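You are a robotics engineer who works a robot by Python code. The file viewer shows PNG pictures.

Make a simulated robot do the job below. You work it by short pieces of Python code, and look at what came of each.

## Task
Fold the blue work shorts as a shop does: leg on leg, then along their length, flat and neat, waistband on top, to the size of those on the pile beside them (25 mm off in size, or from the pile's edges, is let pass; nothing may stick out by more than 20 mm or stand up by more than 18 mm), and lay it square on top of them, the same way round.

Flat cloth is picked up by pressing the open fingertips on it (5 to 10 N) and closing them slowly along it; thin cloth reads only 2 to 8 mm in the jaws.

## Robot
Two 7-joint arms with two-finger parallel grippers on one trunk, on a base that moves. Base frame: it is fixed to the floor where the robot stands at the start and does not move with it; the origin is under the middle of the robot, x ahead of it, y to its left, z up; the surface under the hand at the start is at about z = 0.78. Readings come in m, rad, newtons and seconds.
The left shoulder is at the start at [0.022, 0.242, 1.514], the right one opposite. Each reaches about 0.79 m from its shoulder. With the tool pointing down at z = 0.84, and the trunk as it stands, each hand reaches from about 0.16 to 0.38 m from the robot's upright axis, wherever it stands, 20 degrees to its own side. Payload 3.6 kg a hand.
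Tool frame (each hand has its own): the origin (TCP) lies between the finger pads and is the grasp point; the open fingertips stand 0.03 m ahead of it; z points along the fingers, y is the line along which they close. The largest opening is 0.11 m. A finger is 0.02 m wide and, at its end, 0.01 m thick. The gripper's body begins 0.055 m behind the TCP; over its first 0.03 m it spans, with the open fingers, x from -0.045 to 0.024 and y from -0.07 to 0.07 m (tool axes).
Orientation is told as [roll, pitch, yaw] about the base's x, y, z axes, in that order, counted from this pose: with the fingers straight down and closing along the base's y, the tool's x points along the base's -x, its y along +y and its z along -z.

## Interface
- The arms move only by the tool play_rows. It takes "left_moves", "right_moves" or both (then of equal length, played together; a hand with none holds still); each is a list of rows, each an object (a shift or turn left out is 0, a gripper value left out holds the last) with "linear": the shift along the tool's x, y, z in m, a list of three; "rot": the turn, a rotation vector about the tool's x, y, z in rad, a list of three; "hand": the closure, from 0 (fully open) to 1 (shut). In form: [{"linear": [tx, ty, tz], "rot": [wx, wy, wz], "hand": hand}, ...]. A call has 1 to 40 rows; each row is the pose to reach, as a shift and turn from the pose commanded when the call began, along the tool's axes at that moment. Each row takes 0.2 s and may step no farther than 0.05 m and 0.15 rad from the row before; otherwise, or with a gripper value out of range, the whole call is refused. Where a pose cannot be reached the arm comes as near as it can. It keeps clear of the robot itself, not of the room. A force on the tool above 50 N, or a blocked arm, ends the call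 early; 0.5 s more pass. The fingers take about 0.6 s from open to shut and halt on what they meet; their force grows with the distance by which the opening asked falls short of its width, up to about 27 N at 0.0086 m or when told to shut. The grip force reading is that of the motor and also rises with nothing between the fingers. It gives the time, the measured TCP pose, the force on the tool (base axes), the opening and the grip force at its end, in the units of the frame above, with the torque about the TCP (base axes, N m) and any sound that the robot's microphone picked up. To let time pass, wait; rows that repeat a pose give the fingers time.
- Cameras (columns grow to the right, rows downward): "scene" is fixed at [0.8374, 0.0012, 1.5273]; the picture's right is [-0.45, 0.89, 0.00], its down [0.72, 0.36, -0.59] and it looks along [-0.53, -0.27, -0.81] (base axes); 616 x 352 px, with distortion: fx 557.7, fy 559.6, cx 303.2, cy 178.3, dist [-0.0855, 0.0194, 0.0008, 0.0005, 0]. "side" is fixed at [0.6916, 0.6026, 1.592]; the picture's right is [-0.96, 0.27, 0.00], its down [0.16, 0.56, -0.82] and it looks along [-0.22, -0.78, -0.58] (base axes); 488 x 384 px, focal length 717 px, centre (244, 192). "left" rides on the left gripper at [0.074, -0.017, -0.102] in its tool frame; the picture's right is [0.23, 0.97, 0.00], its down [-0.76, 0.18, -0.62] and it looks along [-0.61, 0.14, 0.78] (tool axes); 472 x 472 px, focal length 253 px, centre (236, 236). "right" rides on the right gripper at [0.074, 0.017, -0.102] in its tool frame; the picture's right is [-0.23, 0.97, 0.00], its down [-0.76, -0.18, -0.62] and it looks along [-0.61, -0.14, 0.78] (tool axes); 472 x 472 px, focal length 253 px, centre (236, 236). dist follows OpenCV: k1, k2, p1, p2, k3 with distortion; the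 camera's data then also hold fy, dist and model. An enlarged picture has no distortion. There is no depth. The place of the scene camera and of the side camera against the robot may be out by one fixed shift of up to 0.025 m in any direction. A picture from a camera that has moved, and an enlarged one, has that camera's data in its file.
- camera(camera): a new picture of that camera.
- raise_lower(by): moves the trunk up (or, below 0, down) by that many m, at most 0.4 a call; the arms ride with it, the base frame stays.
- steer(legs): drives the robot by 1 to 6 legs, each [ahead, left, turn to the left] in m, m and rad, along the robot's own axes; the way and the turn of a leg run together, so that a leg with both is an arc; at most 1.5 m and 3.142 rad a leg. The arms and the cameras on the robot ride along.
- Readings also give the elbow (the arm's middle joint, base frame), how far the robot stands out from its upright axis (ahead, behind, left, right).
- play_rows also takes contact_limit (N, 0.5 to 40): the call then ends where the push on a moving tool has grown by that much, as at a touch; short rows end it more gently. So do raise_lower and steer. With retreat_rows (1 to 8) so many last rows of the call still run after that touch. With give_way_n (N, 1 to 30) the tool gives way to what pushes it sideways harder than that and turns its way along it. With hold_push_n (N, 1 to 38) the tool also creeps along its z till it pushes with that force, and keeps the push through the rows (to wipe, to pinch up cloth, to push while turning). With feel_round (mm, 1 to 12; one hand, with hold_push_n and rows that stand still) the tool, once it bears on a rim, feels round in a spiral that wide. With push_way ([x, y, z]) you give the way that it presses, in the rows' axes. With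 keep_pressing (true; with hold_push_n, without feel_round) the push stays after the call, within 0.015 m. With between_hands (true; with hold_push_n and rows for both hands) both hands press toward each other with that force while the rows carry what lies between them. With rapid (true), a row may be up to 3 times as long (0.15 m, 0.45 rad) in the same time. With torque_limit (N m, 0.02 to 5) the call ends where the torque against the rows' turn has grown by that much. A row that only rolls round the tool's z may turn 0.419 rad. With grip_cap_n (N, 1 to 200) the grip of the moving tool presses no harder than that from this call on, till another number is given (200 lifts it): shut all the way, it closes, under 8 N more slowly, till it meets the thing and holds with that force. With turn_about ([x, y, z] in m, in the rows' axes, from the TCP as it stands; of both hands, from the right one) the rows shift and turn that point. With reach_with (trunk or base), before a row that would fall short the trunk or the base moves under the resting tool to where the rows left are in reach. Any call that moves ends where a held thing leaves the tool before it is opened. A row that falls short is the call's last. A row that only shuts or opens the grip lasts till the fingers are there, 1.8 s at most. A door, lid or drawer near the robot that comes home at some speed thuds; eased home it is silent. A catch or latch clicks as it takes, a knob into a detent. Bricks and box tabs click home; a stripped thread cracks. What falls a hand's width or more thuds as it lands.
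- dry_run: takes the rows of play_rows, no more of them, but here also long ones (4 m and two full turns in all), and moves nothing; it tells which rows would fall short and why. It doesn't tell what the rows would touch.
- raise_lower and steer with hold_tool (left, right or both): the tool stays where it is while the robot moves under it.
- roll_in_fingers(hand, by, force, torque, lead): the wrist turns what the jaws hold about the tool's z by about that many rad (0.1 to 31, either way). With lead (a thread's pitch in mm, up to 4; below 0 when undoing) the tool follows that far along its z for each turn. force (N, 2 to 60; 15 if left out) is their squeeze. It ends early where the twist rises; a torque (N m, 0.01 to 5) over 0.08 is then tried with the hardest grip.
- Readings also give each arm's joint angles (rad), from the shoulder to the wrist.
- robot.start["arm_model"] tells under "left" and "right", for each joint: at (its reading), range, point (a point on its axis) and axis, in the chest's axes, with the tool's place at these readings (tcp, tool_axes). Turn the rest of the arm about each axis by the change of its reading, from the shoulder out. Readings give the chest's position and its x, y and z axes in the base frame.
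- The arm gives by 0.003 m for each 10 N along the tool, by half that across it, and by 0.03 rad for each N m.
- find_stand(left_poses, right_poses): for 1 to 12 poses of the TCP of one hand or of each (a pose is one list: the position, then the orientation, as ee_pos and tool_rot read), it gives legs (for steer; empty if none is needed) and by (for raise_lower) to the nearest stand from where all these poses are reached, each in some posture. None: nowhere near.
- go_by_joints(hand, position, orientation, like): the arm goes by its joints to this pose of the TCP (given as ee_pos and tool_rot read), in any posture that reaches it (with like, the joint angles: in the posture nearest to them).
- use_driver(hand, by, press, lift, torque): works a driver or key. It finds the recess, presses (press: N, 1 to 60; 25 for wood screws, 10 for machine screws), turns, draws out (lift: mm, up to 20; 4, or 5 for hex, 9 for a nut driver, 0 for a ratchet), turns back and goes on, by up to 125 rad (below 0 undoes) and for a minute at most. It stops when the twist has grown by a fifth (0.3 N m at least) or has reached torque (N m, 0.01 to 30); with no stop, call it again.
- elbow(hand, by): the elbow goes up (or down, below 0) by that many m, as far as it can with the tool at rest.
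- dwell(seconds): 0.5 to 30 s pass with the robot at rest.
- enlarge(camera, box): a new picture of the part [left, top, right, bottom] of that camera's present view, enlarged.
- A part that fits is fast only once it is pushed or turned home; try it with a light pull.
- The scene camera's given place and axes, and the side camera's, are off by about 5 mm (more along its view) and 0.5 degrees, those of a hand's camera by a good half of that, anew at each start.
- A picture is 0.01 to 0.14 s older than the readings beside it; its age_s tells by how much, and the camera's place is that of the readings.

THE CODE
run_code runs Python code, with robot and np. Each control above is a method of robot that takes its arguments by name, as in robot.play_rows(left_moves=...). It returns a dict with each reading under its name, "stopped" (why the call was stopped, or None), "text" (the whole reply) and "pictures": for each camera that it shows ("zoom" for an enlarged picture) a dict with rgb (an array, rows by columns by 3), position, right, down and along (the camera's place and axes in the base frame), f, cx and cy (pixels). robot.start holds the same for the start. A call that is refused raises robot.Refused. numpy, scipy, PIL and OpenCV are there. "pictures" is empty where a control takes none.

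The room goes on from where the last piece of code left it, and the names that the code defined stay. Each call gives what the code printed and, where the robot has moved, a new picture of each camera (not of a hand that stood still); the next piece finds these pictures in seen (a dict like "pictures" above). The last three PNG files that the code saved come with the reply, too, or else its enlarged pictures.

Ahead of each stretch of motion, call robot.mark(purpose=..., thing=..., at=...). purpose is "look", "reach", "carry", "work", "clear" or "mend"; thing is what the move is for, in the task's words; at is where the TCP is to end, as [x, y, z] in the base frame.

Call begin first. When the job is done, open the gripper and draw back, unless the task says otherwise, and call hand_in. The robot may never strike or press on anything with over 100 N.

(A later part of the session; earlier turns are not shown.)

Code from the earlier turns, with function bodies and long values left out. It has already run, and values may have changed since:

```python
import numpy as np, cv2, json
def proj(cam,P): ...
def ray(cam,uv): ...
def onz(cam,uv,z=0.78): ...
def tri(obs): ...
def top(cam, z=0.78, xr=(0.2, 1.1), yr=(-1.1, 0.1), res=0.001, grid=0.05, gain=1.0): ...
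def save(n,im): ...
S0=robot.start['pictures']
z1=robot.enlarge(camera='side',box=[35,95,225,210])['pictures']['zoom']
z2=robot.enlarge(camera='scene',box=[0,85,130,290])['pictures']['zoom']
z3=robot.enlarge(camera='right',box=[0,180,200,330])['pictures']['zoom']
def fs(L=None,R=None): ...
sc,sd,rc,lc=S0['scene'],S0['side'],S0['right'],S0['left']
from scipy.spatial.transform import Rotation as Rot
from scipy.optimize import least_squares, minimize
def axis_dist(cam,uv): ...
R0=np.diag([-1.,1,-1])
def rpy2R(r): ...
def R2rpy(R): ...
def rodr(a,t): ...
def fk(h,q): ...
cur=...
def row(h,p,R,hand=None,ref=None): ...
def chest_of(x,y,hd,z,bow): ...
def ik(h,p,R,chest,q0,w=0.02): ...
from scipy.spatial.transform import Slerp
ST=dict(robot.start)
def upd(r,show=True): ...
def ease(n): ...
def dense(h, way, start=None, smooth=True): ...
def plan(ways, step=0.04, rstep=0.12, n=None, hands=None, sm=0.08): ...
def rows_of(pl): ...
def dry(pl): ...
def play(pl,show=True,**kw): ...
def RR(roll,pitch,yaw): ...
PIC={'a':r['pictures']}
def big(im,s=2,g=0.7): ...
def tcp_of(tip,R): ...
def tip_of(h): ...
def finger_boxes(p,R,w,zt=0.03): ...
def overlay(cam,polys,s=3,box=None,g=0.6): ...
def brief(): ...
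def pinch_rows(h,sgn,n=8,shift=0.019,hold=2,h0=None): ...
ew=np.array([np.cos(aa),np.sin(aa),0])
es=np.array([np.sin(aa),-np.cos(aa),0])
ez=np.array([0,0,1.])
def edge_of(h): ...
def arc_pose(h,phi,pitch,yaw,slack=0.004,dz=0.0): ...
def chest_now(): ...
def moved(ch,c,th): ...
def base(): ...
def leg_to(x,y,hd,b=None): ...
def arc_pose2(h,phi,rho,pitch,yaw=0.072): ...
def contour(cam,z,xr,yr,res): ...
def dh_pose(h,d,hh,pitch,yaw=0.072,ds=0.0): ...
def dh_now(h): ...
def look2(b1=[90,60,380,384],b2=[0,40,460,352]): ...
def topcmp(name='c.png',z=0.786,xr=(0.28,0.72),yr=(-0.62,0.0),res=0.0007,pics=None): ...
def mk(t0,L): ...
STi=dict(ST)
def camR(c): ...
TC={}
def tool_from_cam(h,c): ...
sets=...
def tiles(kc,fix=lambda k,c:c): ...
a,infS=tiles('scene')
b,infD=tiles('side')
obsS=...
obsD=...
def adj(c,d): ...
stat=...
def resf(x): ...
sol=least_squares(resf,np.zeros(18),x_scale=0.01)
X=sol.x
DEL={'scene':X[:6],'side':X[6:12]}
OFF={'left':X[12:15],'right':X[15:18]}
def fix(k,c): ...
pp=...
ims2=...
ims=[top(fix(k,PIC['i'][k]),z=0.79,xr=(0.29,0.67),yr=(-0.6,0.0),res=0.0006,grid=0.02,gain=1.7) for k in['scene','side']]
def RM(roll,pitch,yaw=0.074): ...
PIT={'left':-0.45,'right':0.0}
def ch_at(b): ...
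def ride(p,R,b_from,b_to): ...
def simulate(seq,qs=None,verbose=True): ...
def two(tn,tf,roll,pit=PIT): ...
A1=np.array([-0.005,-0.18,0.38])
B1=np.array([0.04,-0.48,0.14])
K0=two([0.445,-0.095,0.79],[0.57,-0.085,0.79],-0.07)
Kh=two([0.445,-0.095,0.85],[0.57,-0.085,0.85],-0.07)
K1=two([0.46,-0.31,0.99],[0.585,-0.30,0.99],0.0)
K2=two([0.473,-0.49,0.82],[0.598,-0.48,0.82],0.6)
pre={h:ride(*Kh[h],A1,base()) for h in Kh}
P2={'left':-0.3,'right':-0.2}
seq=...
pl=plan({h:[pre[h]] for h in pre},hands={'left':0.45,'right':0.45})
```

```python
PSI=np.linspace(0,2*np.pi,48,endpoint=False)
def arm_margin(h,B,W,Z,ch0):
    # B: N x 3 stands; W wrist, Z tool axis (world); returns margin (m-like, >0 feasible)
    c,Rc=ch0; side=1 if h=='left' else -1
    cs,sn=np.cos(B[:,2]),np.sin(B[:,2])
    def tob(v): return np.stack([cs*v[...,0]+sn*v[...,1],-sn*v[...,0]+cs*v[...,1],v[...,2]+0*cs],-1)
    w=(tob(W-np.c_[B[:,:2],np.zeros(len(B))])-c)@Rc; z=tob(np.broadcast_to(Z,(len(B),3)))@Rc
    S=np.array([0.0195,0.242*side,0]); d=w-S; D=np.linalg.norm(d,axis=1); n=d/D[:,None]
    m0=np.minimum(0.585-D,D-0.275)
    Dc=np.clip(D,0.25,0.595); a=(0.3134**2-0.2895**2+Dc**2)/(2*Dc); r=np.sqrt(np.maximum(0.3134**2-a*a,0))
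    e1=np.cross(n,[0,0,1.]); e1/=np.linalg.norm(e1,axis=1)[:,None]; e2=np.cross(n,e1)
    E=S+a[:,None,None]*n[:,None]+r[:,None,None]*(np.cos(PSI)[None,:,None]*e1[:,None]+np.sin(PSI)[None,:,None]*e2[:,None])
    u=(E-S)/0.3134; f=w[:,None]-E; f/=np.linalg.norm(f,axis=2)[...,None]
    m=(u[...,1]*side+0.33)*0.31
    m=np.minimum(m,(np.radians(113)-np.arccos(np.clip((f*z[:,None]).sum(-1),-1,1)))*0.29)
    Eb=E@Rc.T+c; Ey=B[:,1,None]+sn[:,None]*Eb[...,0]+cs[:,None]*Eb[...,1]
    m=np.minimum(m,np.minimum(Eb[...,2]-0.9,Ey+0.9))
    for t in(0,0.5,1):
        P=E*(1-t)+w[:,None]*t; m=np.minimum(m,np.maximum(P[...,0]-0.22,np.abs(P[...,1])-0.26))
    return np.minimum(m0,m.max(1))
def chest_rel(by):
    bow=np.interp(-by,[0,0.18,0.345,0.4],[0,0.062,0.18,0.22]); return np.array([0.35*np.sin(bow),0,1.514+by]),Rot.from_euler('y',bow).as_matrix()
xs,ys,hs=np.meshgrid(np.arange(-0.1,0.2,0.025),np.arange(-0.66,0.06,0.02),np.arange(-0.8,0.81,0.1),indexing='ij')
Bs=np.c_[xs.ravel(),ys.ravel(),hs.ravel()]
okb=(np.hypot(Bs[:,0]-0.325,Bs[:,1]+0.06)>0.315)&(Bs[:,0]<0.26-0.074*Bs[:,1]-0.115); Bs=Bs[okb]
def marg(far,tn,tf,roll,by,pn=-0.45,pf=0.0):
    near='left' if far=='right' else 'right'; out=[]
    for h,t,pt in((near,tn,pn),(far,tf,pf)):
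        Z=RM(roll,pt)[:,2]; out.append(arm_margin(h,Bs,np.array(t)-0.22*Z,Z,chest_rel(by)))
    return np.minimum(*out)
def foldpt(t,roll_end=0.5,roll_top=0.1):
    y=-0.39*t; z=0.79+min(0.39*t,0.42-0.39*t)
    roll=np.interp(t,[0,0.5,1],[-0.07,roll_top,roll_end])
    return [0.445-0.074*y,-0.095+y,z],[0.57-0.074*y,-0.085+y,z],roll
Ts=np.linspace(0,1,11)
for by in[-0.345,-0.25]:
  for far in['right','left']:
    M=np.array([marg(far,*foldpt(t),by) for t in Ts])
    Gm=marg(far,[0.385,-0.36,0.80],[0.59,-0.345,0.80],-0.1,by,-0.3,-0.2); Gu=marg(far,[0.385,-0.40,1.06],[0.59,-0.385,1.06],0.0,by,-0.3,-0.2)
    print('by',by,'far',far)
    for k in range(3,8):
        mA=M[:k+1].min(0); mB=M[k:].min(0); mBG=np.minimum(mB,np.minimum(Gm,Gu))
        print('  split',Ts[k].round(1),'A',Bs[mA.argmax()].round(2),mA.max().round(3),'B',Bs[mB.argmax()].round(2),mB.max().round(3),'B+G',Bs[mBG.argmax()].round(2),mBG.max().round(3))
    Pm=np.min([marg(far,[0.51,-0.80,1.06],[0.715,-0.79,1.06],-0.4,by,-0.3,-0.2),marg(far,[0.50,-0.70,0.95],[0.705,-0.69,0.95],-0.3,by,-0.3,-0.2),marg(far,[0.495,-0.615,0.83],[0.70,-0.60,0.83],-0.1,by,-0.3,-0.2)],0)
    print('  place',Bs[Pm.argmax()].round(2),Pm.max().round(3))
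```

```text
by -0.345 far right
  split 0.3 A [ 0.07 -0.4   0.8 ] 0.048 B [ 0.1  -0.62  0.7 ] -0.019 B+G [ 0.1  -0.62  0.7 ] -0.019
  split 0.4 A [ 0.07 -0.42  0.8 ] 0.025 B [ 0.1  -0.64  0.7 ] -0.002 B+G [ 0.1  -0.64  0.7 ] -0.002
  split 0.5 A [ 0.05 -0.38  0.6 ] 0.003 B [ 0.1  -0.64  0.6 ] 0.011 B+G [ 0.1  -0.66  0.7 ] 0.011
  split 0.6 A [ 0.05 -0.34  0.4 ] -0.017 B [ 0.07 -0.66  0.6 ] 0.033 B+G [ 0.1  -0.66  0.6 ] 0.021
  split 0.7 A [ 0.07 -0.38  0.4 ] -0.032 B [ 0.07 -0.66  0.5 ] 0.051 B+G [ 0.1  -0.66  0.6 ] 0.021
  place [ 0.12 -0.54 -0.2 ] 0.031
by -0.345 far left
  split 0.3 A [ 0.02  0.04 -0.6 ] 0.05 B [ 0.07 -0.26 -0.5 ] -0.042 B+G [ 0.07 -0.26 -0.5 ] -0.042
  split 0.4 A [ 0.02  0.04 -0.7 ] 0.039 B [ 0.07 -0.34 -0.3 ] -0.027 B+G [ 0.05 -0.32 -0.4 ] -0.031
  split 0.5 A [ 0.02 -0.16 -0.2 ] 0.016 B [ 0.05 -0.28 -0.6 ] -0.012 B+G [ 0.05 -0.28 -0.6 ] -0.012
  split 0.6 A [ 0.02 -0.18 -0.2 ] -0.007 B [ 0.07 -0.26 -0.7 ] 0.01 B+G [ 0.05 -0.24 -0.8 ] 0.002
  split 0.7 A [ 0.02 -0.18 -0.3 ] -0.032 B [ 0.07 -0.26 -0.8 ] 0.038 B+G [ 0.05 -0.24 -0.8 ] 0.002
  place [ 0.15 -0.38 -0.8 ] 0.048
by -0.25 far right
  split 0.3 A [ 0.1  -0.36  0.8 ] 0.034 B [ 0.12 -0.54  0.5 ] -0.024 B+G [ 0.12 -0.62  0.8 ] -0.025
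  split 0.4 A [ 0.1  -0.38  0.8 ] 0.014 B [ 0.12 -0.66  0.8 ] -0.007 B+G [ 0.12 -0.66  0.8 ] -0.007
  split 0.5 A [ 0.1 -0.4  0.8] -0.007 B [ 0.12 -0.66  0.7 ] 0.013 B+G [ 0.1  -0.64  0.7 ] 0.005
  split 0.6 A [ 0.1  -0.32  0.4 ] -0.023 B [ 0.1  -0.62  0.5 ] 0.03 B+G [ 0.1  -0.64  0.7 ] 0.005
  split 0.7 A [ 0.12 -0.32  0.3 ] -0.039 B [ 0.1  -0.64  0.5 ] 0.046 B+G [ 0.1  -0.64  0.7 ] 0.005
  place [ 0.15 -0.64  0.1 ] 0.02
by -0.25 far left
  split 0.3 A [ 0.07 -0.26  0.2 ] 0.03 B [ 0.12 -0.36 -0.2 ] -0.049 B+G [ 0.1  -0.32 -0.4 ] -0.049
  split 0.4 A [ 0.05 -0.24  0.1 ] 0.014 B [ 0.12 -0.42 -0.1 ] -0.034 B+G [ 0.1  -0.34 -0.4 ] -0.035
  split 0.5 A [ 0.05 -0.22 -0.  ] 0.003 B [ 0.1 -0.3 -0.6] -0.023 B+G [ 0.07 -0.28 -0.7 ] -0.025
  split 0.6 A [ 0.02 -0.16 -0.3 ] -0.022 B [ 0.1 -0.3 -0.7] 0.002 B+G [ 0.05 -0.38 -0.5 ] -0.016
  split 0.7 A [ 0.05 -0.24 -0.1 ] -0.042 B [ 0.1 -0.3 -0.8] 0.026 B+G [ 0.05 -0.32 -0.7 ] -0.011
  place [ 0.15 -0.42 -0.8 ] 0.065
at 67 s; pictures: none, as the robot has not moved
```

```python
Bs_all=Bs.copy()
Bs=np.array([base(),[0.015,-0.18,-0.2],[0.02,-0.2,-0.1],[0.03,-0.22,-0.2]])
for rt in[-0.3,-0.15,0,0.1]:
    print(rt,[ (round(t,2),marg('left',*foldpt(t,0.5,rt),-0.345,-0.4,0.0).round(3).tolist()) for t in(0,0.3,0.4,0.5,0.55)])
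xs,ys,hs=np.meshgrid(np.arange(0.0,0.2,0.02),np.arange(-0.5,-0.1,0.02),np.arange(-1.2,-0.29,0.1),indexing='ij')
Bs=np.c_[xs.ravel(),ys.ravel(),hs.ravel()]
okb=(np.hypot(Bs[:,0]-0.325,Bs[:,1]+0.06)>0.315)&(Bs[:,0]<0.26-0.074*Bs[:,1]-0.115); Bs=Bs[okb]
for pn,pf in[(-0.45,0),(-0.3,0.15),(-0.2,0.25)]:
  for rt in[-0.1,0.1,0.3]:
    M=np.array([marg('left',*foldpt(t,0.5,rt),-0.345,pn,pf) for t in(0.45,0.5,0.6,0.7,0.85,1)])
    Gm=marg('left',[0.385,-0.36,0.80],[0.59,-0.345,0.80],-0.1,-0.345,-0.15,0.0); Gu=marg('left',[0.385,-0.45,1.06],[0.59,-0.435,1.06],0.0,-0.345,-0.15,0.0)
    for k in(0,1):
        mB=M[k:].min(0); mBG=np.minimum(mB,np.minimum(Gm,Gu))
        print(pn,pf,rt,k,'B',Bs[mB.argmax()].round(2),mB.max().round(3),'B+G',Bs[mBG.argmax()].round(2),mBG.max().round(3))
```

```text
-0.3 [(0, [0.029, -0.008, 0.005, -0.044]), (0.3, [0.044, 0.067, 0.065, 0.035]), (0.4, [0.032, 0.068, 0.064, 0.046]), (0.5, [0.016, 0.07, 0.062, 0.047]), (0.55, [-0.005, 0.056, 0.045, 0.054])]
-0.15 [(0, [0.029, -0.008, 0.005, -0.044]), (0.3, [0.035, 0.071, 0.068, 0.049]), (0.4, [0.019, 0.074, 0.067, 0.051]), (0.5, [-0.002, 0.059, 0.048, 0.054]), (0.55, [-0.022, 0.037, 0.027, 0.06])]
0 [(0, [0.029, -0.008, 0.005, -0.044]), (0.3, [0.026, 0.076, 0.071, 0.053]), (0.4, [0.005, 0.066, 0.055, 0.057]), (0.5, [-0.021, 0.038, 0.028, 0.062]), (0.55, [-0.041, 0.017, 0.008, 0.053])]
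0.1 [(0, [0.029, -0.008, 0.005, -0.044]), (0.3, [0.019, 0.079, 0.07, 0.057]), (0.4, [-0.005, 0.055, 0.045, 0.062]), (0.5, [-0.034, 0.024, 0.015, 0.059]), (0.55, [-0.053, 0.004, -0.008, 0.04])]
-0.45 0 -0.1 0 B [ 0.06 -0.34 -0.3 ] -0.033 B+G [ 0.06 -0.34 -0.3 ] -0.033
-0.45 0 -0.1 1 B [ 0.06 -0.32 -0.4 ] -0.026 B+G [ 0.06 -0.32 -0.4 ] -0.026
-0.45 0 0.1 0 B [ 0.06 -0.26 -0.6 ] -0.019 B+G [ 0.06 -0.26 -0.6 ] -0.019
-0.45 0 0.1 1 B [ 0.06 -0.24 -0.7 ] -0.01 B+G [ 0.06 -0.24 -0.7 ] -0.01
-0.45 0 0.3 0 B [ 0.06 -0.28 -0.6 ] -0.004 B+G [ 0.06 -0.28 -0.6 ] -0.004
-0.45 0 0.3 1 B [ 0.06 -0.26 -0.7 ] 0.006 B+G [ 0.06 -0.26 -0.7 ] 0.006
-0.3 0.15 -0.1 0 B [ 0.1 -0.3 -0.4] -0.036 B+G [ 0.1 -0.3 -0.4] -0.036
-0.3 0.15 -0.1 1 B [ 0.08 -0.32 -0.4 ] -0.029 B+G [ 0.08 -0.32 -0.4 ] -0.029
-0.3 0.15 0.1 0 B [ 0.08 -0.3  -0.5 ] -0.023 B+G [ 0.08 -0.3  -0.5 ] -0.023
-0.3 0.15 0.1 1 B [ 0.08 -0.28 -0.6 ] -0.012 B+G [ 0.08 -0.28 -0.6 ] -0.012
-0.3 0.15 0.3 0 B [ 0.08 -0.32 -0.5 ] -0.008 B+G [ 0.08 -0.28 -0.6 ] -0.009
-0.3 0.15 0.3 1 B [ 0.08 -0.3  -0.6 ] 0.005 B+G [ 0.08 -0.26 -0.7 ] 0.0
-0.2 0.25 -0.1 0 B [ 0.12 -0.3  -0.4 ] -0.036 B+G [ 0.12 -0.3  -0.4 ] -0.036
-0.2 0.25 -0.1 1 B [ 0.12 -0.34 -0.3 ] -0.03 B+G [ 0.1  -0.32 -0.4 ] -0.031
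-0.2 0.25 0.1 0 B [ 0.1  -0.36 -0.3 ] -0.024 B+G [ 0.1 -0.3 -0.5] -0.024
-0.2 0.25 0.1 1 B [ 0.1  -0.34 -0.4 ] -0.013 B+G [ 0.1 -0.3 -0.5] -0.019
-0.2 0.25 0.3 0 B [ 0.1  -0.32 -0.5 ] -0.008 B+G [ 0.08 -0.32 -0.5 ] -0.016
-0.2 0.25 0.3 1 B [ 0.1 -0.3 -0.6] 0.005 B+G [ 0.08 -0.26 -0.7 ] -0.01
at 67 s; pictures: none, as the robot has not moved
```

```python
xs,ys,hs=np.meshgrid(np.arange(-0.04,0.2,0.01),np.arange(-0.45,-0.02,0.015),np.arange(-1.0,0.11,0.05),indexing='ij')
Bs=np.c_[xs.ravel(),ys.ravel(),hs.ravel()]
okb=(np.hypot(Bs[:,0]-0.325,Bs[:,1]+0.06)>0.315)&(Bs[:,0]<0.26-0.074*Bs[:,1]-0.115); Bs=Bs[okb]
pn,pf=-0.42,0.03
def fp(y,z,roll): return [0.445-0.074*(y+0.095),y,z],[0.57-0.074*(y+0.095),y+0.01,z],roll
m0=np.minimum(marg('left',*fp(-0.095,0.79,-0.07),-0.345,pn,pf),marg('left',*fp(-0.21,0.89,0.0),-0.345,pn,pf))
m2=np.minimum(marg('left',*fp(-0.49,0.82,0.5),-0.345,pn,pf),marg('left',*fp(-0.40,0.91,0.45),-0.345,pn,pf))
Gm=marg('left',[0.385,-0.36,0.80],[0.59,-0.345,0.80],-0.1,-0.345,-0.15,0.0)
for y,z,ro in[(-0.31,0.985,0.1),(-0.31,0.985,0.2),(-0.31,0.985,0.3),(-0.33,0.97,0.2),(-0.33,0.97,0.3)]:
    m1=marg('left',*fp(y,z,ro),-0.345,pn,pf); mA=np.minimum(m0,m1); mB=np.minimum(m1,m2); mBG=np.minimum(mB,Gm)
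    print(y,ro,'A',Bs[mA.argmax()].round(2),mA.max().round(3),'B',Bs[mB.argmax()].round(2),mB.max().round(3),'B+G',Bs[mBG.argmax()].round(2),mBG.max().round(3))
PIT={'right':pn,'left':pf}
def two(tn,tf,roll,pit=PIT):
    out={}
    for h,t in(('right',tn),('left',tf)):
        R=RM(roll,pit[h]); out[h]=(tcp_of(np.array(t)-OFF[h],R),R)
    return out
A1=np.array([0.015,-0.14,-0.3]); B1=np.array([0.06,-0.26,-0.65])
Kh=two(*fp(-0.095,0.86,-0.07)); pre={h:ride(*Kh[h],A1,base()) for h in Kh}
P2={'left':0.0,'right':-0.15}
seq=[('now',base(),dict(cur)),('pre',base(),pre),('hover',A1,Kh),('K0',A1,two(*fp(-0.095,0.79,-0.07))),('K1',A1,two(*fp(-0.32,0.98,0.25))),('K1B',B1,two(*fp(-0.32,0.98,0.25))),('K2',B1,two(*fp(-0.49,0.82,0.5))),
('G',B1,two([0.385,-0.36,0.80],[0.59,-0.345,0.80],-0.15,P2)),('up',B1,two([0.40,-0.5,1.08],[0.605,-0.485,1.08],-0.1,P2))]
_=simulate(seq); print({h:pre[h][0].round(3) for h in pre})
```

```text
-0.31 0.1 A [ 0.04 -0.19 -0.1 ] 0.009 B [ 0.07 -0.25 -0.7 ] -0.005 B+G [ 0.07 -0.25 -0.7 ] -0.005
-0.31 0.2 A [ 0.05 -0.22 -0.05] -0.002 B [ 0.06 -0.28 -0.65] 0.005 B+G [ 0.06 -0.28 -0.65] 0.005
-0.31 0.3 A [ 0.03 -0.18 -0.2 ] -0.015 B [ 0.07 -0.25 -0.75] 0.012 B+G [ 0.06 -0.24 -0.8 ] 0.007
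-0.33 0.2 A [ 0.02 -0.15 -0.3 ] -0.015 B [ 0.07 -0.25 -0.75] 0.012 B+G [ 0.06 -0.24 -0.8 ] 0.007
-0.33 0.3 A [ 0.03 -0.19 -0.2 ] -0.019 B [ 0.07 -0.27 -0.75] 0.024 B+G [ 0.06 -0.24 -0.8 ] 0.007
now   left  err 0.0000 dist 0.400 elbow [0.33 0.06 0.98] ymin 0.06 zmin 0.98 wrist(chest) [ 0.32 -0.01 -0.07] q [ 1.06  0.16 -1.28  1.89  1.89 -2.43  2.36]
now   right err 0.0000 dist 0.284 elbow [ 0.21 -0.7   1.1 ] ymin -0.70 zmin 1.10 wrist(chest) [ 0.3  -0.23 -0.07] q [ 1.35  1.05 -1.6   2.36  1.72 -1.76  1.96]
pre   right err 0.0000 dist 0.464 elbow [ 0.34 -0.34  1.07] ymin -0.65 zmin 1.07 wrist(chest) [ 0.26  0.15 -0.07] q [ 1.4  -0.25 -1.66  1.58  1.45 -1.94  2.08]
pre   left  err 0.0001 dist 0.440 elbow [0.3  0.2  1.01] ymin 0.10 zmin 0.98 wrist(chest) [ 0.46  0.23 -0.01] q [ 1.02  0.62 -0.82  1.7   1.93 -2.32  2.02]
hover right err 0.0000 dist 0.464 elbow [ 0.32 -0.37  1.07] ymin -0.37 zmin 1.07 wrist(chest) [ 0.26  0.15 -0.07] q [ 1.4  -0.25 -1.66  1.58  1.45 -1.94  2.08]
hover left  err 0.0001 dist 0.440 elbow [0.42 0.16 1.01] ymin 0.16 zmin 1.01 wrist(chest) [ 0.46  0.23 -0.01] q [ 1.02  0.62 -0.82  1.7   1.93 -2.32  2.02]
K0    right err 0.0000 dist 0.486 elbow [ 0.3  -0.37  1.03] ymin -0.37 zmin 1.03 wrist(chest) [ 0.27  0.15 -0.14] q [ 1.27 -0.26 -1.76  1.46  1.25 -1.78  1.99]
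K0    left  err 0.0000 dist 0.459 elbow [0.39 0.15 0.97] ymin 0.15 zmin 0.97 wrist(chest) [ 0.47  0.23 -0.08] q [ 0.85  0.55 -0.75  1.61  1.66 -2.17  1.81]
K1    right err 0.0001 dist 0.354 elbow [ 0.23 -0.62  1.12] ymin -0.62 zmin 1.04 wrist(chest) [ 0.35 -0.12  0.06] q [ 1.52  0.61 -1.31  2.08  1.71 -1.63  1.61]
K1    left  err 0.0084 dist 0.603 elbow [ 0.39 -0.15  1.18] ymin -0.15 zmin 0.99 wrist(chest) [ 0.54 -0.04  0.11] q [ 1.78 -0.37 -1.52  0.25  2.28 -2.32  1.83]
K1B   right err 0.0000 dist 0.414 elbow [ 0.26 -0.63  1.12] ymin -0.63 zmin 1.12 wrist(chest) [0.25 0.1  0.04] q [ 1.57 -0.11 -1.43  1.82  1.65 -1.65  1.73]
K1B   left  err 0.0001 dist 0.409 elbow [ 0.59 -0.08  1.19] ymin -0.11 zmin 1.18 wrist(chest) [0.42 0.24 0.09] q [ 1.82  0.86 -1.6   1.85  2.56 -2.33  2.58]
K2    right err 0.0001 dist 0.455 elbow [ 0.13 -0.72  1.  ] ymin -0.72 zmin 1.00 wrist(chest) [ 0.42 -0.06 -0.11] q [ 1.12  0.35 -1.32  1.63  1.58 -1.2   0.83]
K2    left  err 0.0001 dist 0.600 elbow [ 0.47 -0.34  1.09] ymin -0.34 zmin 1.09 wrist(chest) [ 0.59  0.07 -0.06] q [ 1.47 -0.1  -1.58  0.39  2.15 -2.29  2.07]
G     right err 0.0001 dist 0.435 elbow [ 0.25 -0.6   1.05] ymin -0.71 zmin 1.01 wrist(chest) [ 0.23  0.12 -0.12] q [ 1.34 -0.19 -1.79  1.72  1.61 -1.94  1.87]
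G     left  err 0.0001 dist 0.399 elbow [ 0.56 -0.03  1.06] ymin -0.27 zmin 1.06 wrist(chest) [ 0.41  0.27 -0.09] q [ 1.16  0.96 -1.32  1.89  1.64 -1.55  2.1 ]
up    right err 0.0001 dist 0.406 elbow [ 0.2  -0.71  1.24] ymin -0.71 zmin 1.08 wrist(chest) [0.29 0.01 0.17] q [ 1.94  0.2  -1.36  1.86  2.41 -2.16  1.7 ]
up    left  err 0.0001 dist 0.498 elbow [ 0.58 -0.19  1.22] ymin -0.19 zmin 1.08 wrist(chest) [0.46 0.16 0.21] q [ 1.88  0.49 -1.37  1.39  2.42 -2.2   2.42]
{'right': array([ 0.377, -0.038,  0.886]), 'left': array([0.507, 0.003, 0.892])}
at 67 s; pictures: none, as the robot has not moved
```

```python
A1=np.array([0.04,-0.20,-0.12])
Kh=two([0.450,-0.094,0.835],[0.568,-0.085,0.835],-0.08)
robot.mark(purpose='reach',thing='waistband of the blue work shorts',at=(Kh['left'][0]-[0,0,0.045]).tolist())
r=upd(robot.steer(legs=[leg_to(*A1)]),show=False); brief()
Km=two([0.405,-0.30,0.875],[0.53,-0.15,0.875],-0.04,{'right':-0.28,'left':0.02})
pl=plan({h:[Km[h],Kh[h]] for h in Kh},hands={'left':0.47,'right':0.47},sm=0.2); print(len(pl['left']))
t=dry(pl); print(t)
if 'every row' in t:
    r=play(pl,show=False); brief()
```

```text
left tip [ 0.406  -0.2541  0.8343] rot [0.002, 0.0, -0.202] F [0.1, 0.1, -0.2] w 0.1099 gf 0.1 elbow [0.402, 0.026, 0.9803]
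right tip [ 0.3539 -0.4641  0.8347] rot [-0.007, 0.003, -0.202] F [0.1, 0.1, 0.0] w 0.1099 gf 0.1 elbow [0.229, -0.7201, 1.1001]
t 68.1 stopped None base [0.0466, -0.1935, -0.122]
12
every row is in reach
left tip [ 0.567  -0.0874  0.8369] rot [-0.077, 0.028, 0.072] F [0.0, 0.0, 0.1] w 0.06 gf 0.1 elbow [0.385, 0.1401, 0.9879]
right tip [ 0.4507 -0.092   0.8342] rot [-0.087, -0.419, 0.108] F [0.1, 0.1, -0.1] w 0.06 gf 0.0 elbow [0.378, -0.37, 1.063]
t 71.5 stopped None base [0.0464, -0.1934, -0.122]
at 71 s; pictures: scene, right, left, side
```

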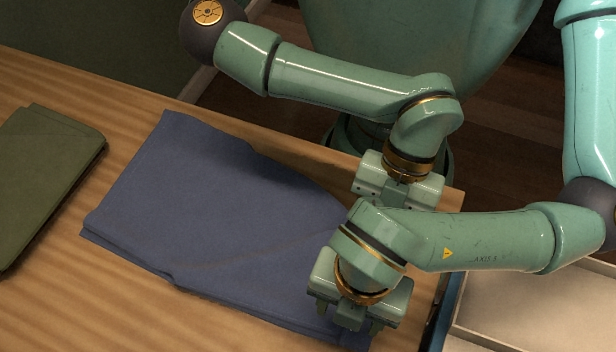

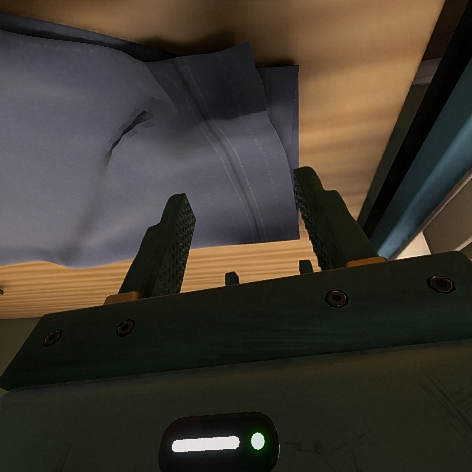

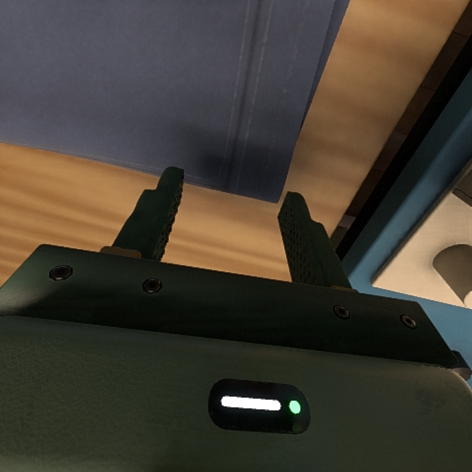

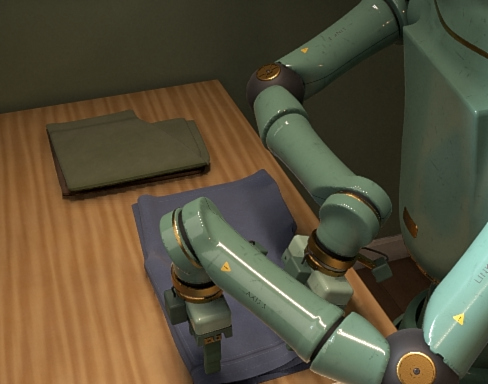

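```python
PIC['j']=dict(seen)
FO={'right':np.array([0.0005,0.003,0]),'left':np.array([0.001,-0.002,0])}  # fingers' offset as each hand camera sees them
def aim(zl,box=[110,40,380,280],s=4):
    for h in['right','left']:
        cam=robot.camera(camera=h)['pictures'][h]
        p,R=cur[h]; w=ST[h+'_gripper_width']; p=p+R@FO[h]
        pol=[(b,(0,255,0)) for b in finger_boxes(p,R,w)]
        dz=tip_of(h)[2]-zl[h]
        pol+=[(b,(255,0,0)) for b in finger_boxes(p-[0,0,dz],R,w)]
        save(h+'.png',overlay(cam,pol,s=s,box=box,g=0.5))
aim({'right':0.792,'left':0.79})
ims=[top(seen[h],z=0.786,xr=(0.36,0.62),yr=(-0.2,0.0),res=0.0004,grid=0.01,gain=1.8) for h in['left','right']]
save('c.png',np.hstack(ims))
```

```text
at 71 s; pictures: right.png, left.png, c.png
```

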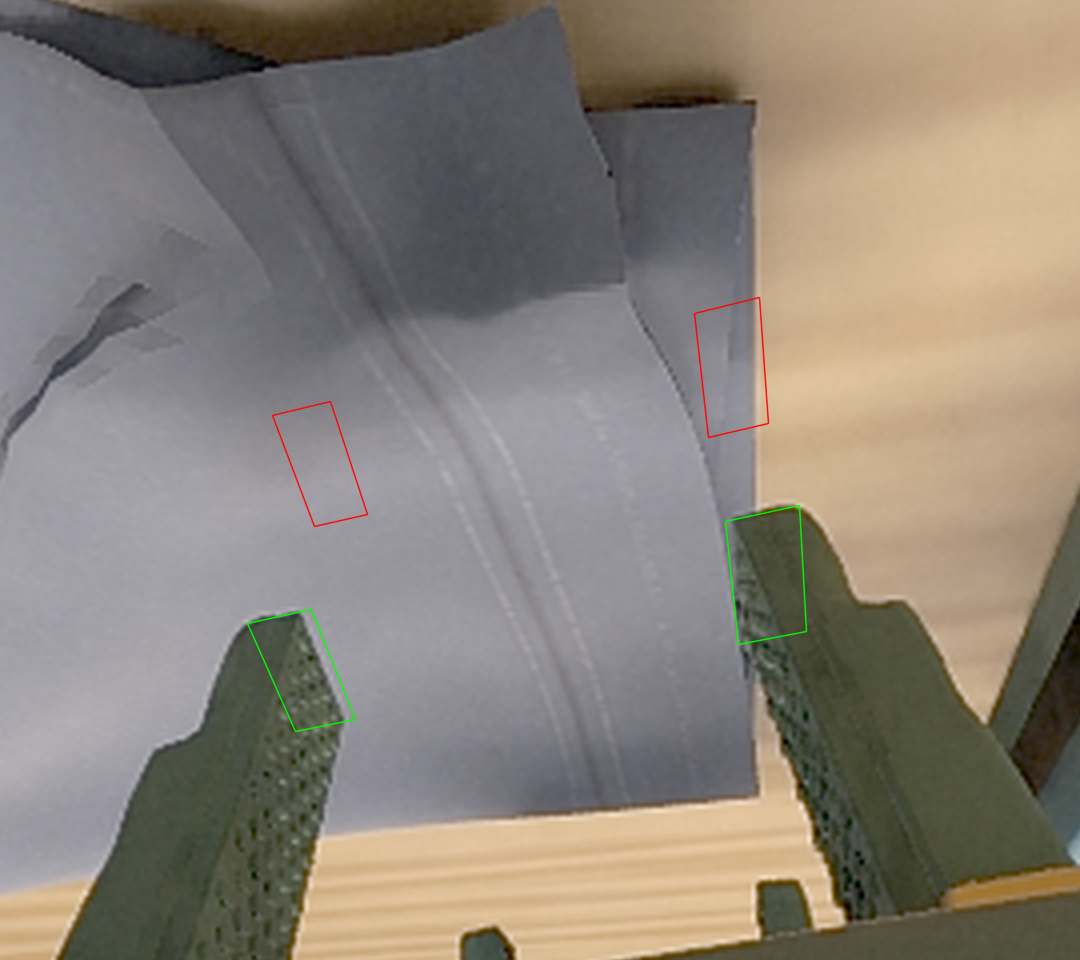

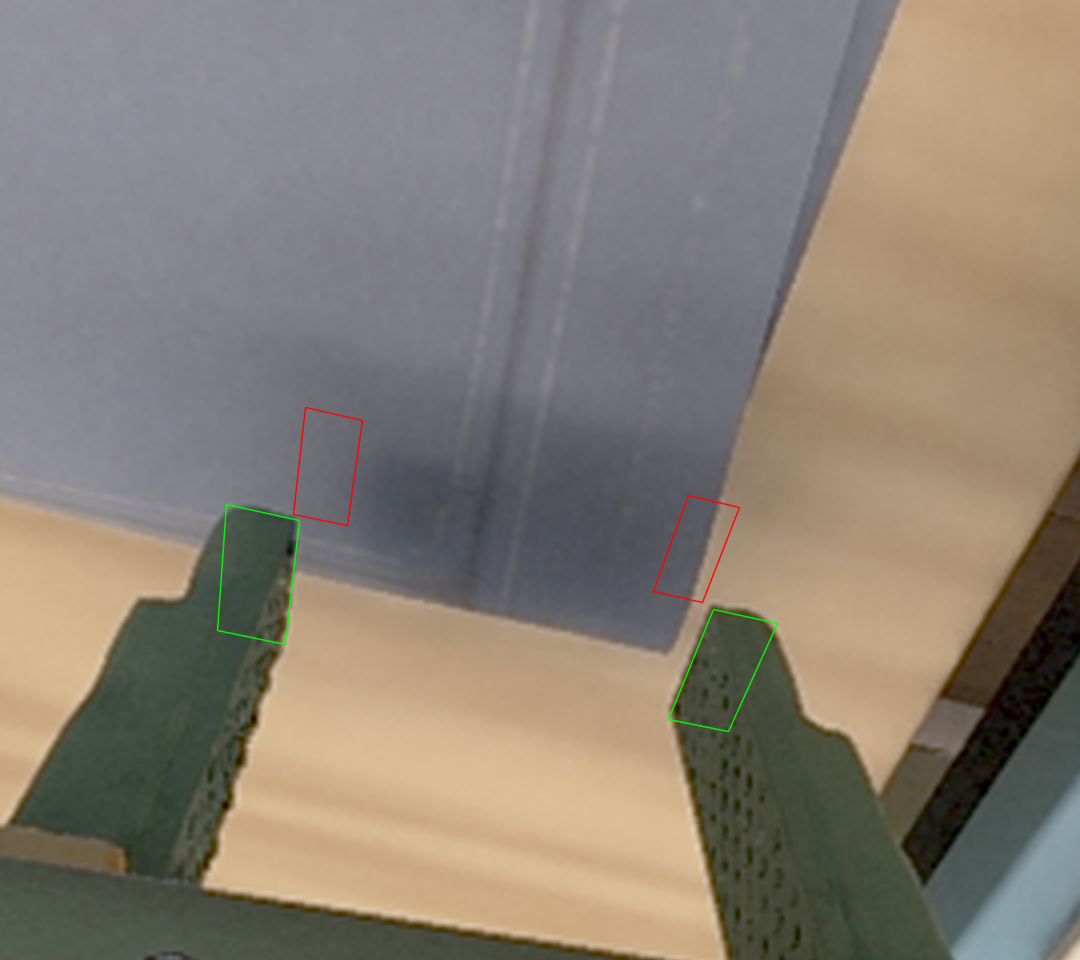

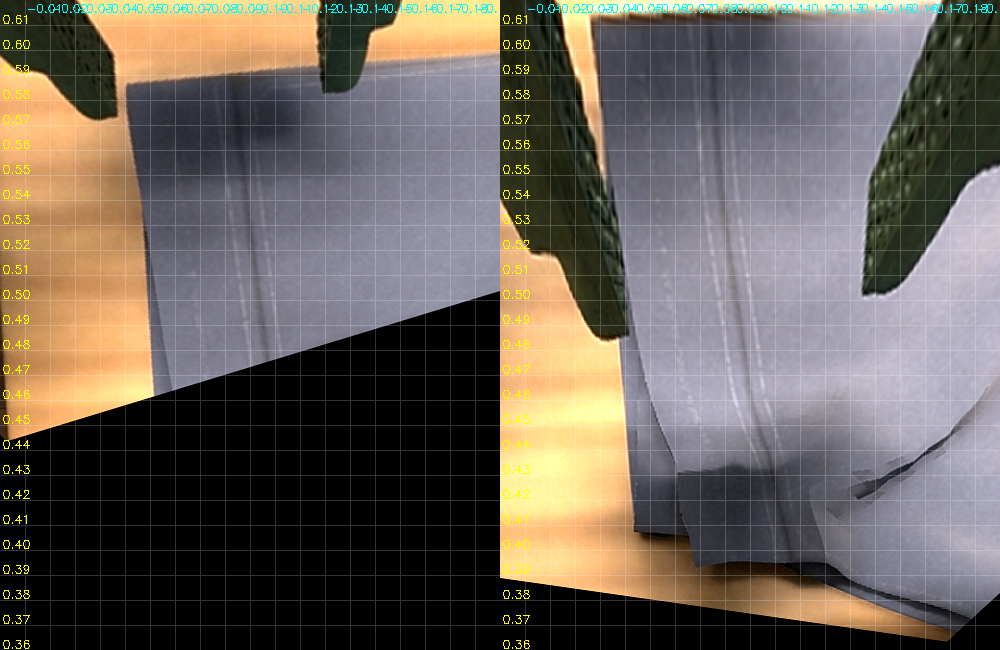

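```python
Rn=RM(-0.08,-0.42); Rf=RM(-0.08,0.03)
tn=tip_of('right')*[1,1,0]+[-0.002,0.002,0.801]; tf=tip_of('left')*[1,1,0]+[-0.002,0.002,0.798]
pl=plan({'right':[(tcp_of(tn,Rn),Rn)],'left':[(tcp_of(tf,Rf),Rf)]},hands={'right':0.52,'left':0.545},n=4); print(dry(pl))
r=play(pl,show=False); brief()
r=upd(robot.play_rows(left_moves=[{}]*7,right_moves=[{}]*7,hold_push_n=8),show=False); brief()
print(ST['left_wrist_torque'],ST['right_wrist_torque'])
for h in['right','left']:
    z=robot.enlarge(camera=h,box=[120,60,360,300])['pictures']['zoom']; save(h+'.png',big(z['rgb'],2,0.5))
```

```text
every row is in reach
left tip [ 0.5646 -0.0857  0.7983] rot [-0.082, 0.035, 0.071] F [-0.1, 0.2, 0.2] w 0.0499 gf 0.2 elbow [0.3682, 0.1328, 0.9649]
right tip [ 0.4485 -0.0902  0.8005] rot [-0.085, -0.417, 0.108] F [0.0, 0.0, 0.0] w 0.0529 gf 0.1 elbow [0.369, -0.3671, 1.044]
t 73.1 stopped None base [0.0464, -0.1934, -0.122]
left tip [ 0.5647 -0.0865  0.7868] rot [-0.08, 0.03, 0.072] F [0.3, 1.0, 9.0] w 0.0499 gf 0.1 elbow [0.3649, 0.13, 0.96]
right tip [ 0.4534 -0.0906  0.7903] rot [-0.081, -0.419, 0.106] F [-0.5, 0.2, 5.9] w 0.0529 gf 0.0 elbow [0.367, -0.3681, 1.0381]
t 74.8 stopped None base [0.0464, -0.1934, -0.122]
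[0.21, -0.01, -0.01] [0.17, 0.04, -0.01]
at 75 s; pictures: scene, right, left, side, right.png, left.png
```

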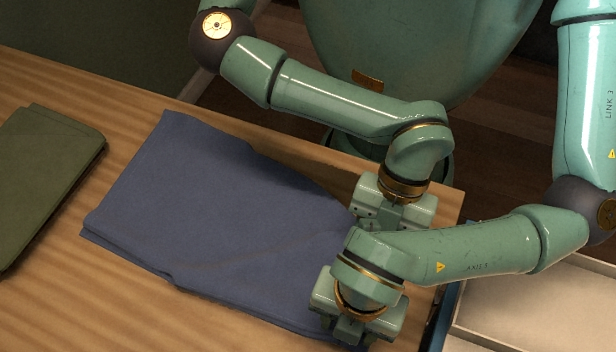

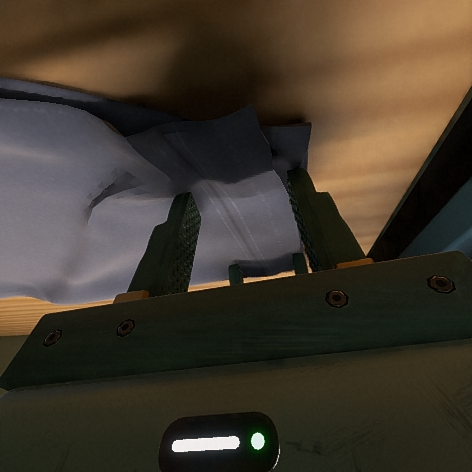

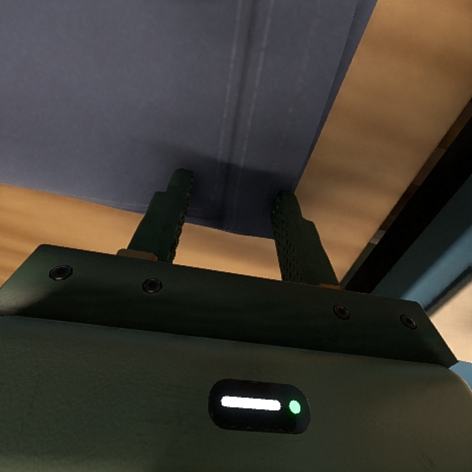

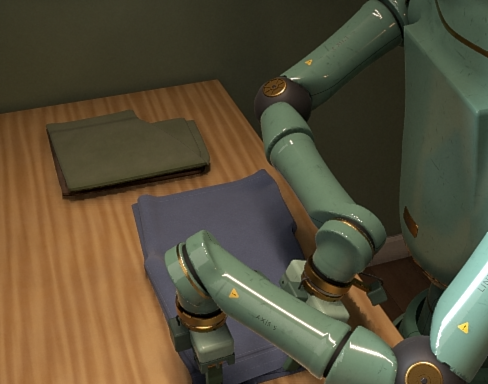

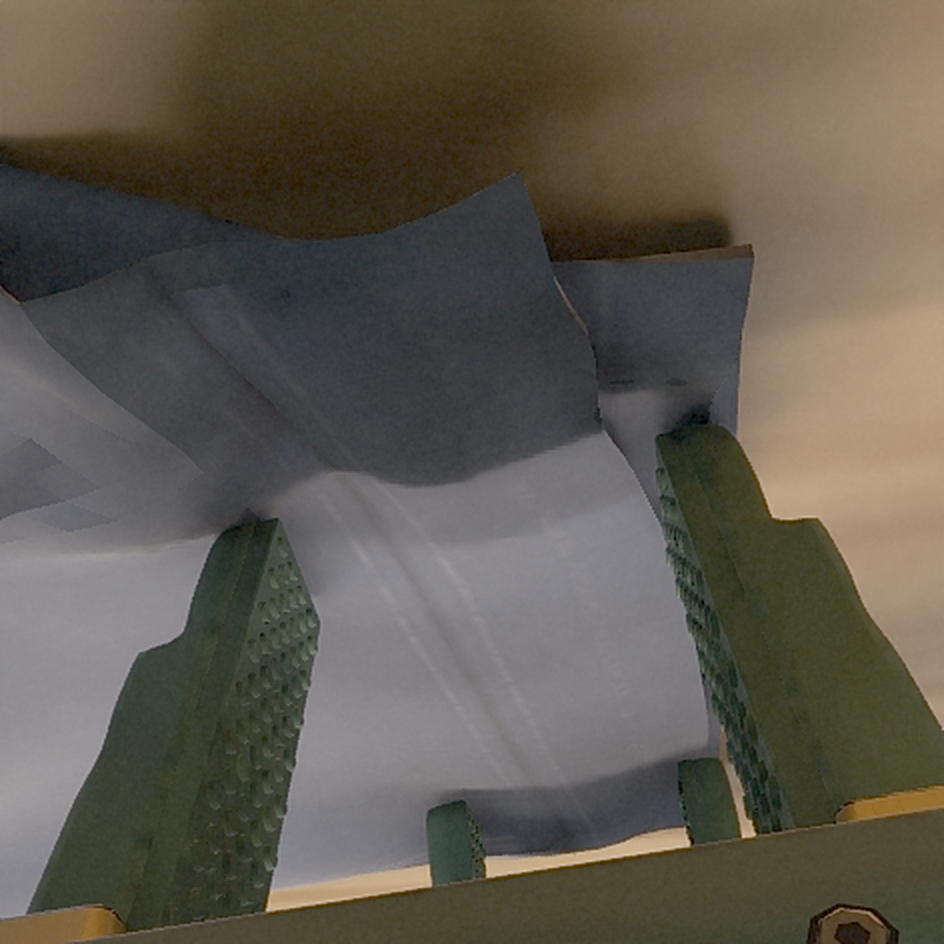

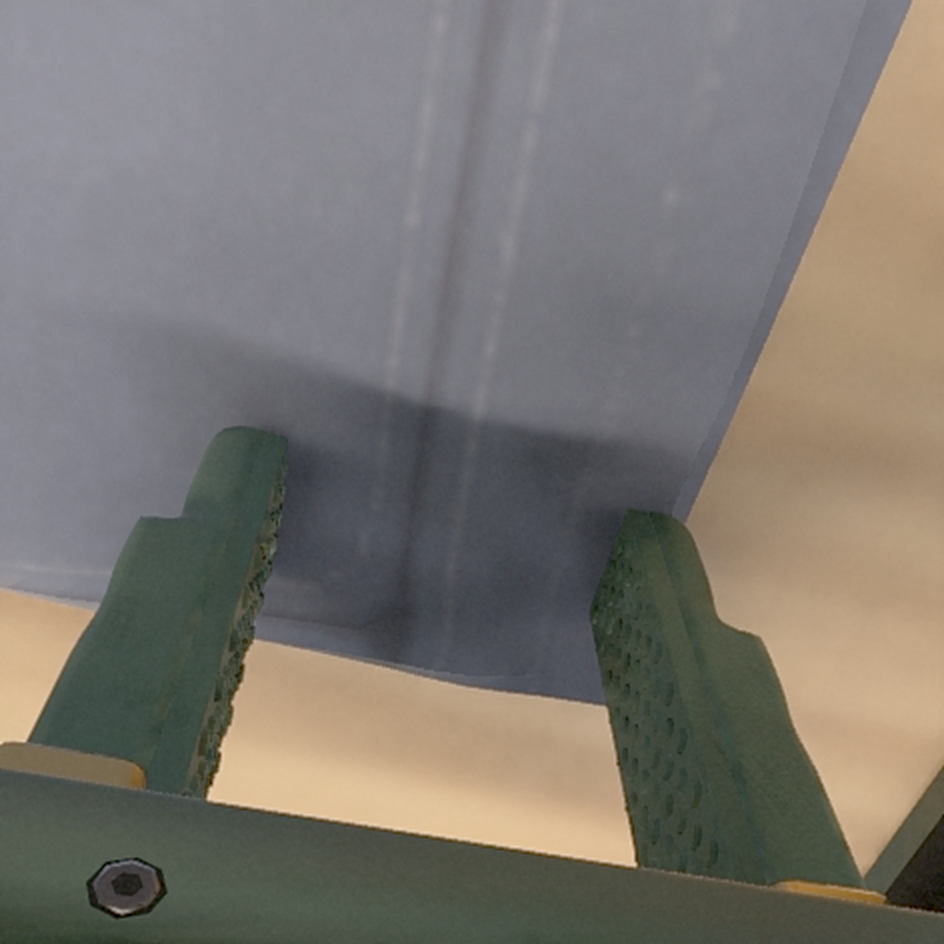

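```python
def pinch_plan(h,w_end,droll,n=7,hold=3,sgn=-1,dz=-0.0005):
    p,R=cur[h]; w0=ST[h+'_gripper_width']; piv=p+R@np.array([0,sgn*w0/2,0.03]); L=[]
    for i in range(n):
        t=(i+1)/n; w=w0+(w_end-w0)*t
        Ri=Rot.from_rotvec(droll*t*ew).as_matrix()@R
        L.append((piv+[0,0,dz*t]-Ri@np.array([0,sgn*w/2,0.03]),Ri,1-w/0.11))
    L.append((L[-1][0],L[-1][1],(1+L[-1][2])/2))
    L+=[(L[-1][0],L[-1][1],1.0)]*hold
    return L
pl={h:pinch_plan(h,0.017,-0.06) for h in['left','right']}
robot.mark(purpose='work',thing='waistband of the blue work shorts, folded onto the hems',at=[0.60,-0.49,0.85])
r=play(pl,show=False,hold_push_n=8); brief()
for h in['right','left']:
    z=robot.enlarge(camera=h,box=[120,60,360,300])['pictures']['zoom']; save(h+'.png',big(z['rgb'],2,0.5))
```

```text
left tip [ 0.5654 -0.1028  0.7868] rot [-0.147, 0.029, 0.068] F [-1.2, 1.0, 8.3] w 0.011 gf 25.3 elbow [0.3619, 0.1248, 0.955]
right tip [ 0.4564 -0.1088  0.7909] rot [-0.159, -0.417, 0.136] F [0.4, -0.4, 8.7] w 0.0098 gf 26.9 elbow [0.3702, -0.3708, 1.0419]
t 77.1 stopped None base [0.0464, -0.1935, -0.122]
at 77 s; pictures: scene, right, left, side, right.png, left.png
```

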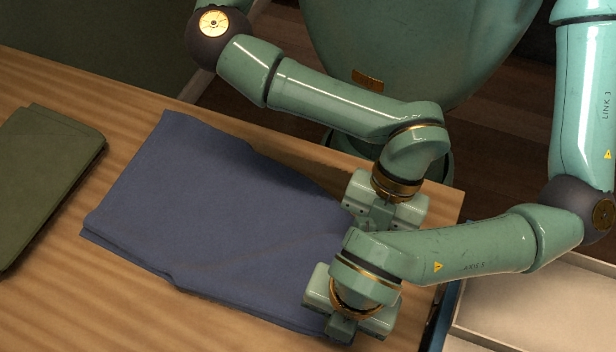

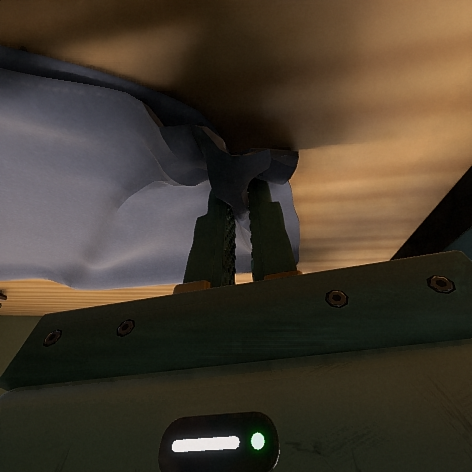

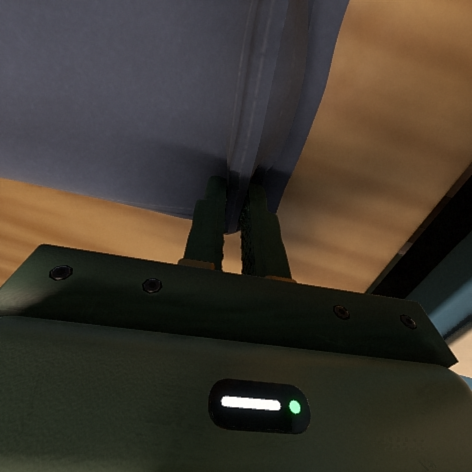

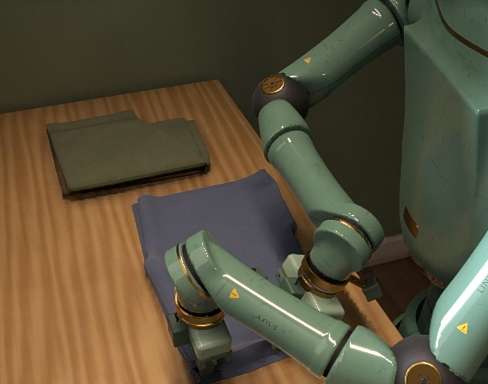

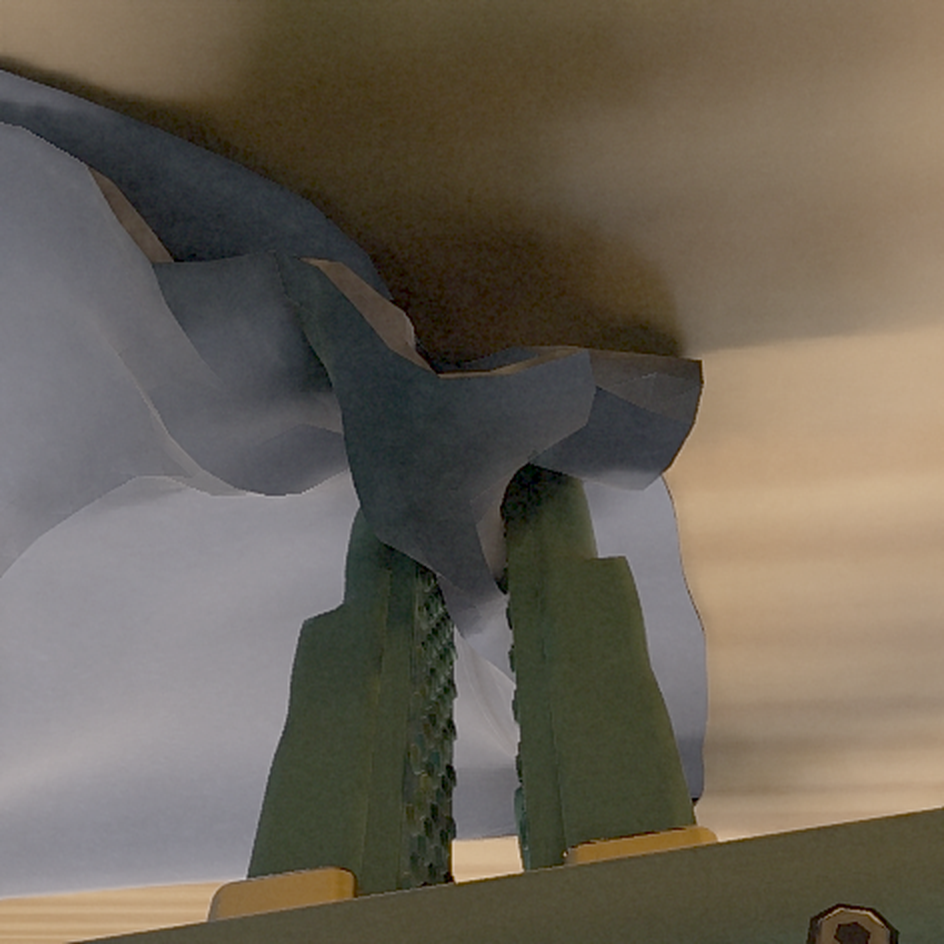

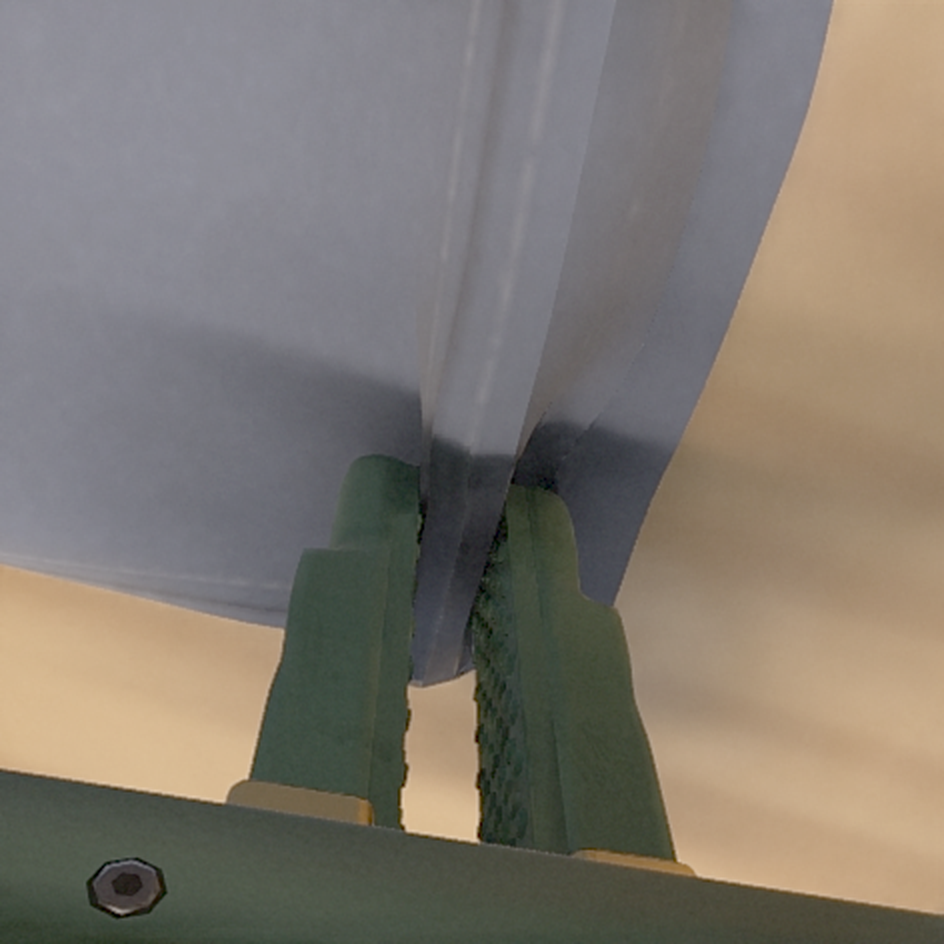

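```python
T0={h:tip_of(h).copy() for h in['left','right']}; PIT={'right':-0.42,'left':0.03}
def f2(ds,hh,roll,dw={'left':0,'right':0},pit=None):
    out={}
    for h in T0:
        d=ds[h] if isinstance(ds,dict) else ds
        R=RM(roll,(pit or PIT)[h]); out[h]=(tcp_of(T0[h]+d*es+hh*ez+dw[h]*ew,R),R)
    return out
def run_keys(keys,**kw): return plan({h:[k[h] for k in keys] for h in keys[0]},**kw)
pl=run_keys([f2(0.004,0.018,-0.13),f2(0.055,0.078,-0.04)],n=7,sm=0.15); print(dry(pl))
r=play(pl,show=False); brief()
for h in['right','left']:
    save(h+'.png',big(r['pictures'][h]['rgb'][:330],2.4,0.5)) if h in r['pictures'] else save(h+'.png',big(robot.camera(camera=h)['pictures'][h]['rgb'][:330],2.4,0.5))
z=robot.enlarge(camera='side',box=[140,230,340,384])['pictures']['zoom']; save('a.png',big(z['rgb'],2.4,0.55))
```

```text
every row is in reach
left tip [ 0.5699 -0.158   0.8614] rot [-0.04, 0.035, 0.073] F [-0.7, -0.1, -0.4] w 0.0108 gf 24.6 elbow [0.418, 0.0832, 1.0113]
right tip [ 0.4608 -0.1643  0.8644] rot [-0.042, -0.419, 0.091] F [0.6, 0.4, -0.6] w 0.0091 gf 25.7 elbow [0.3942, -0.452, 1.0809]
t 79.0 stopped None base [0.0464, -0.1934, -0.122]
at 79 s; pictures: scene, right, left, side, right.png, left.png, a.png
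```

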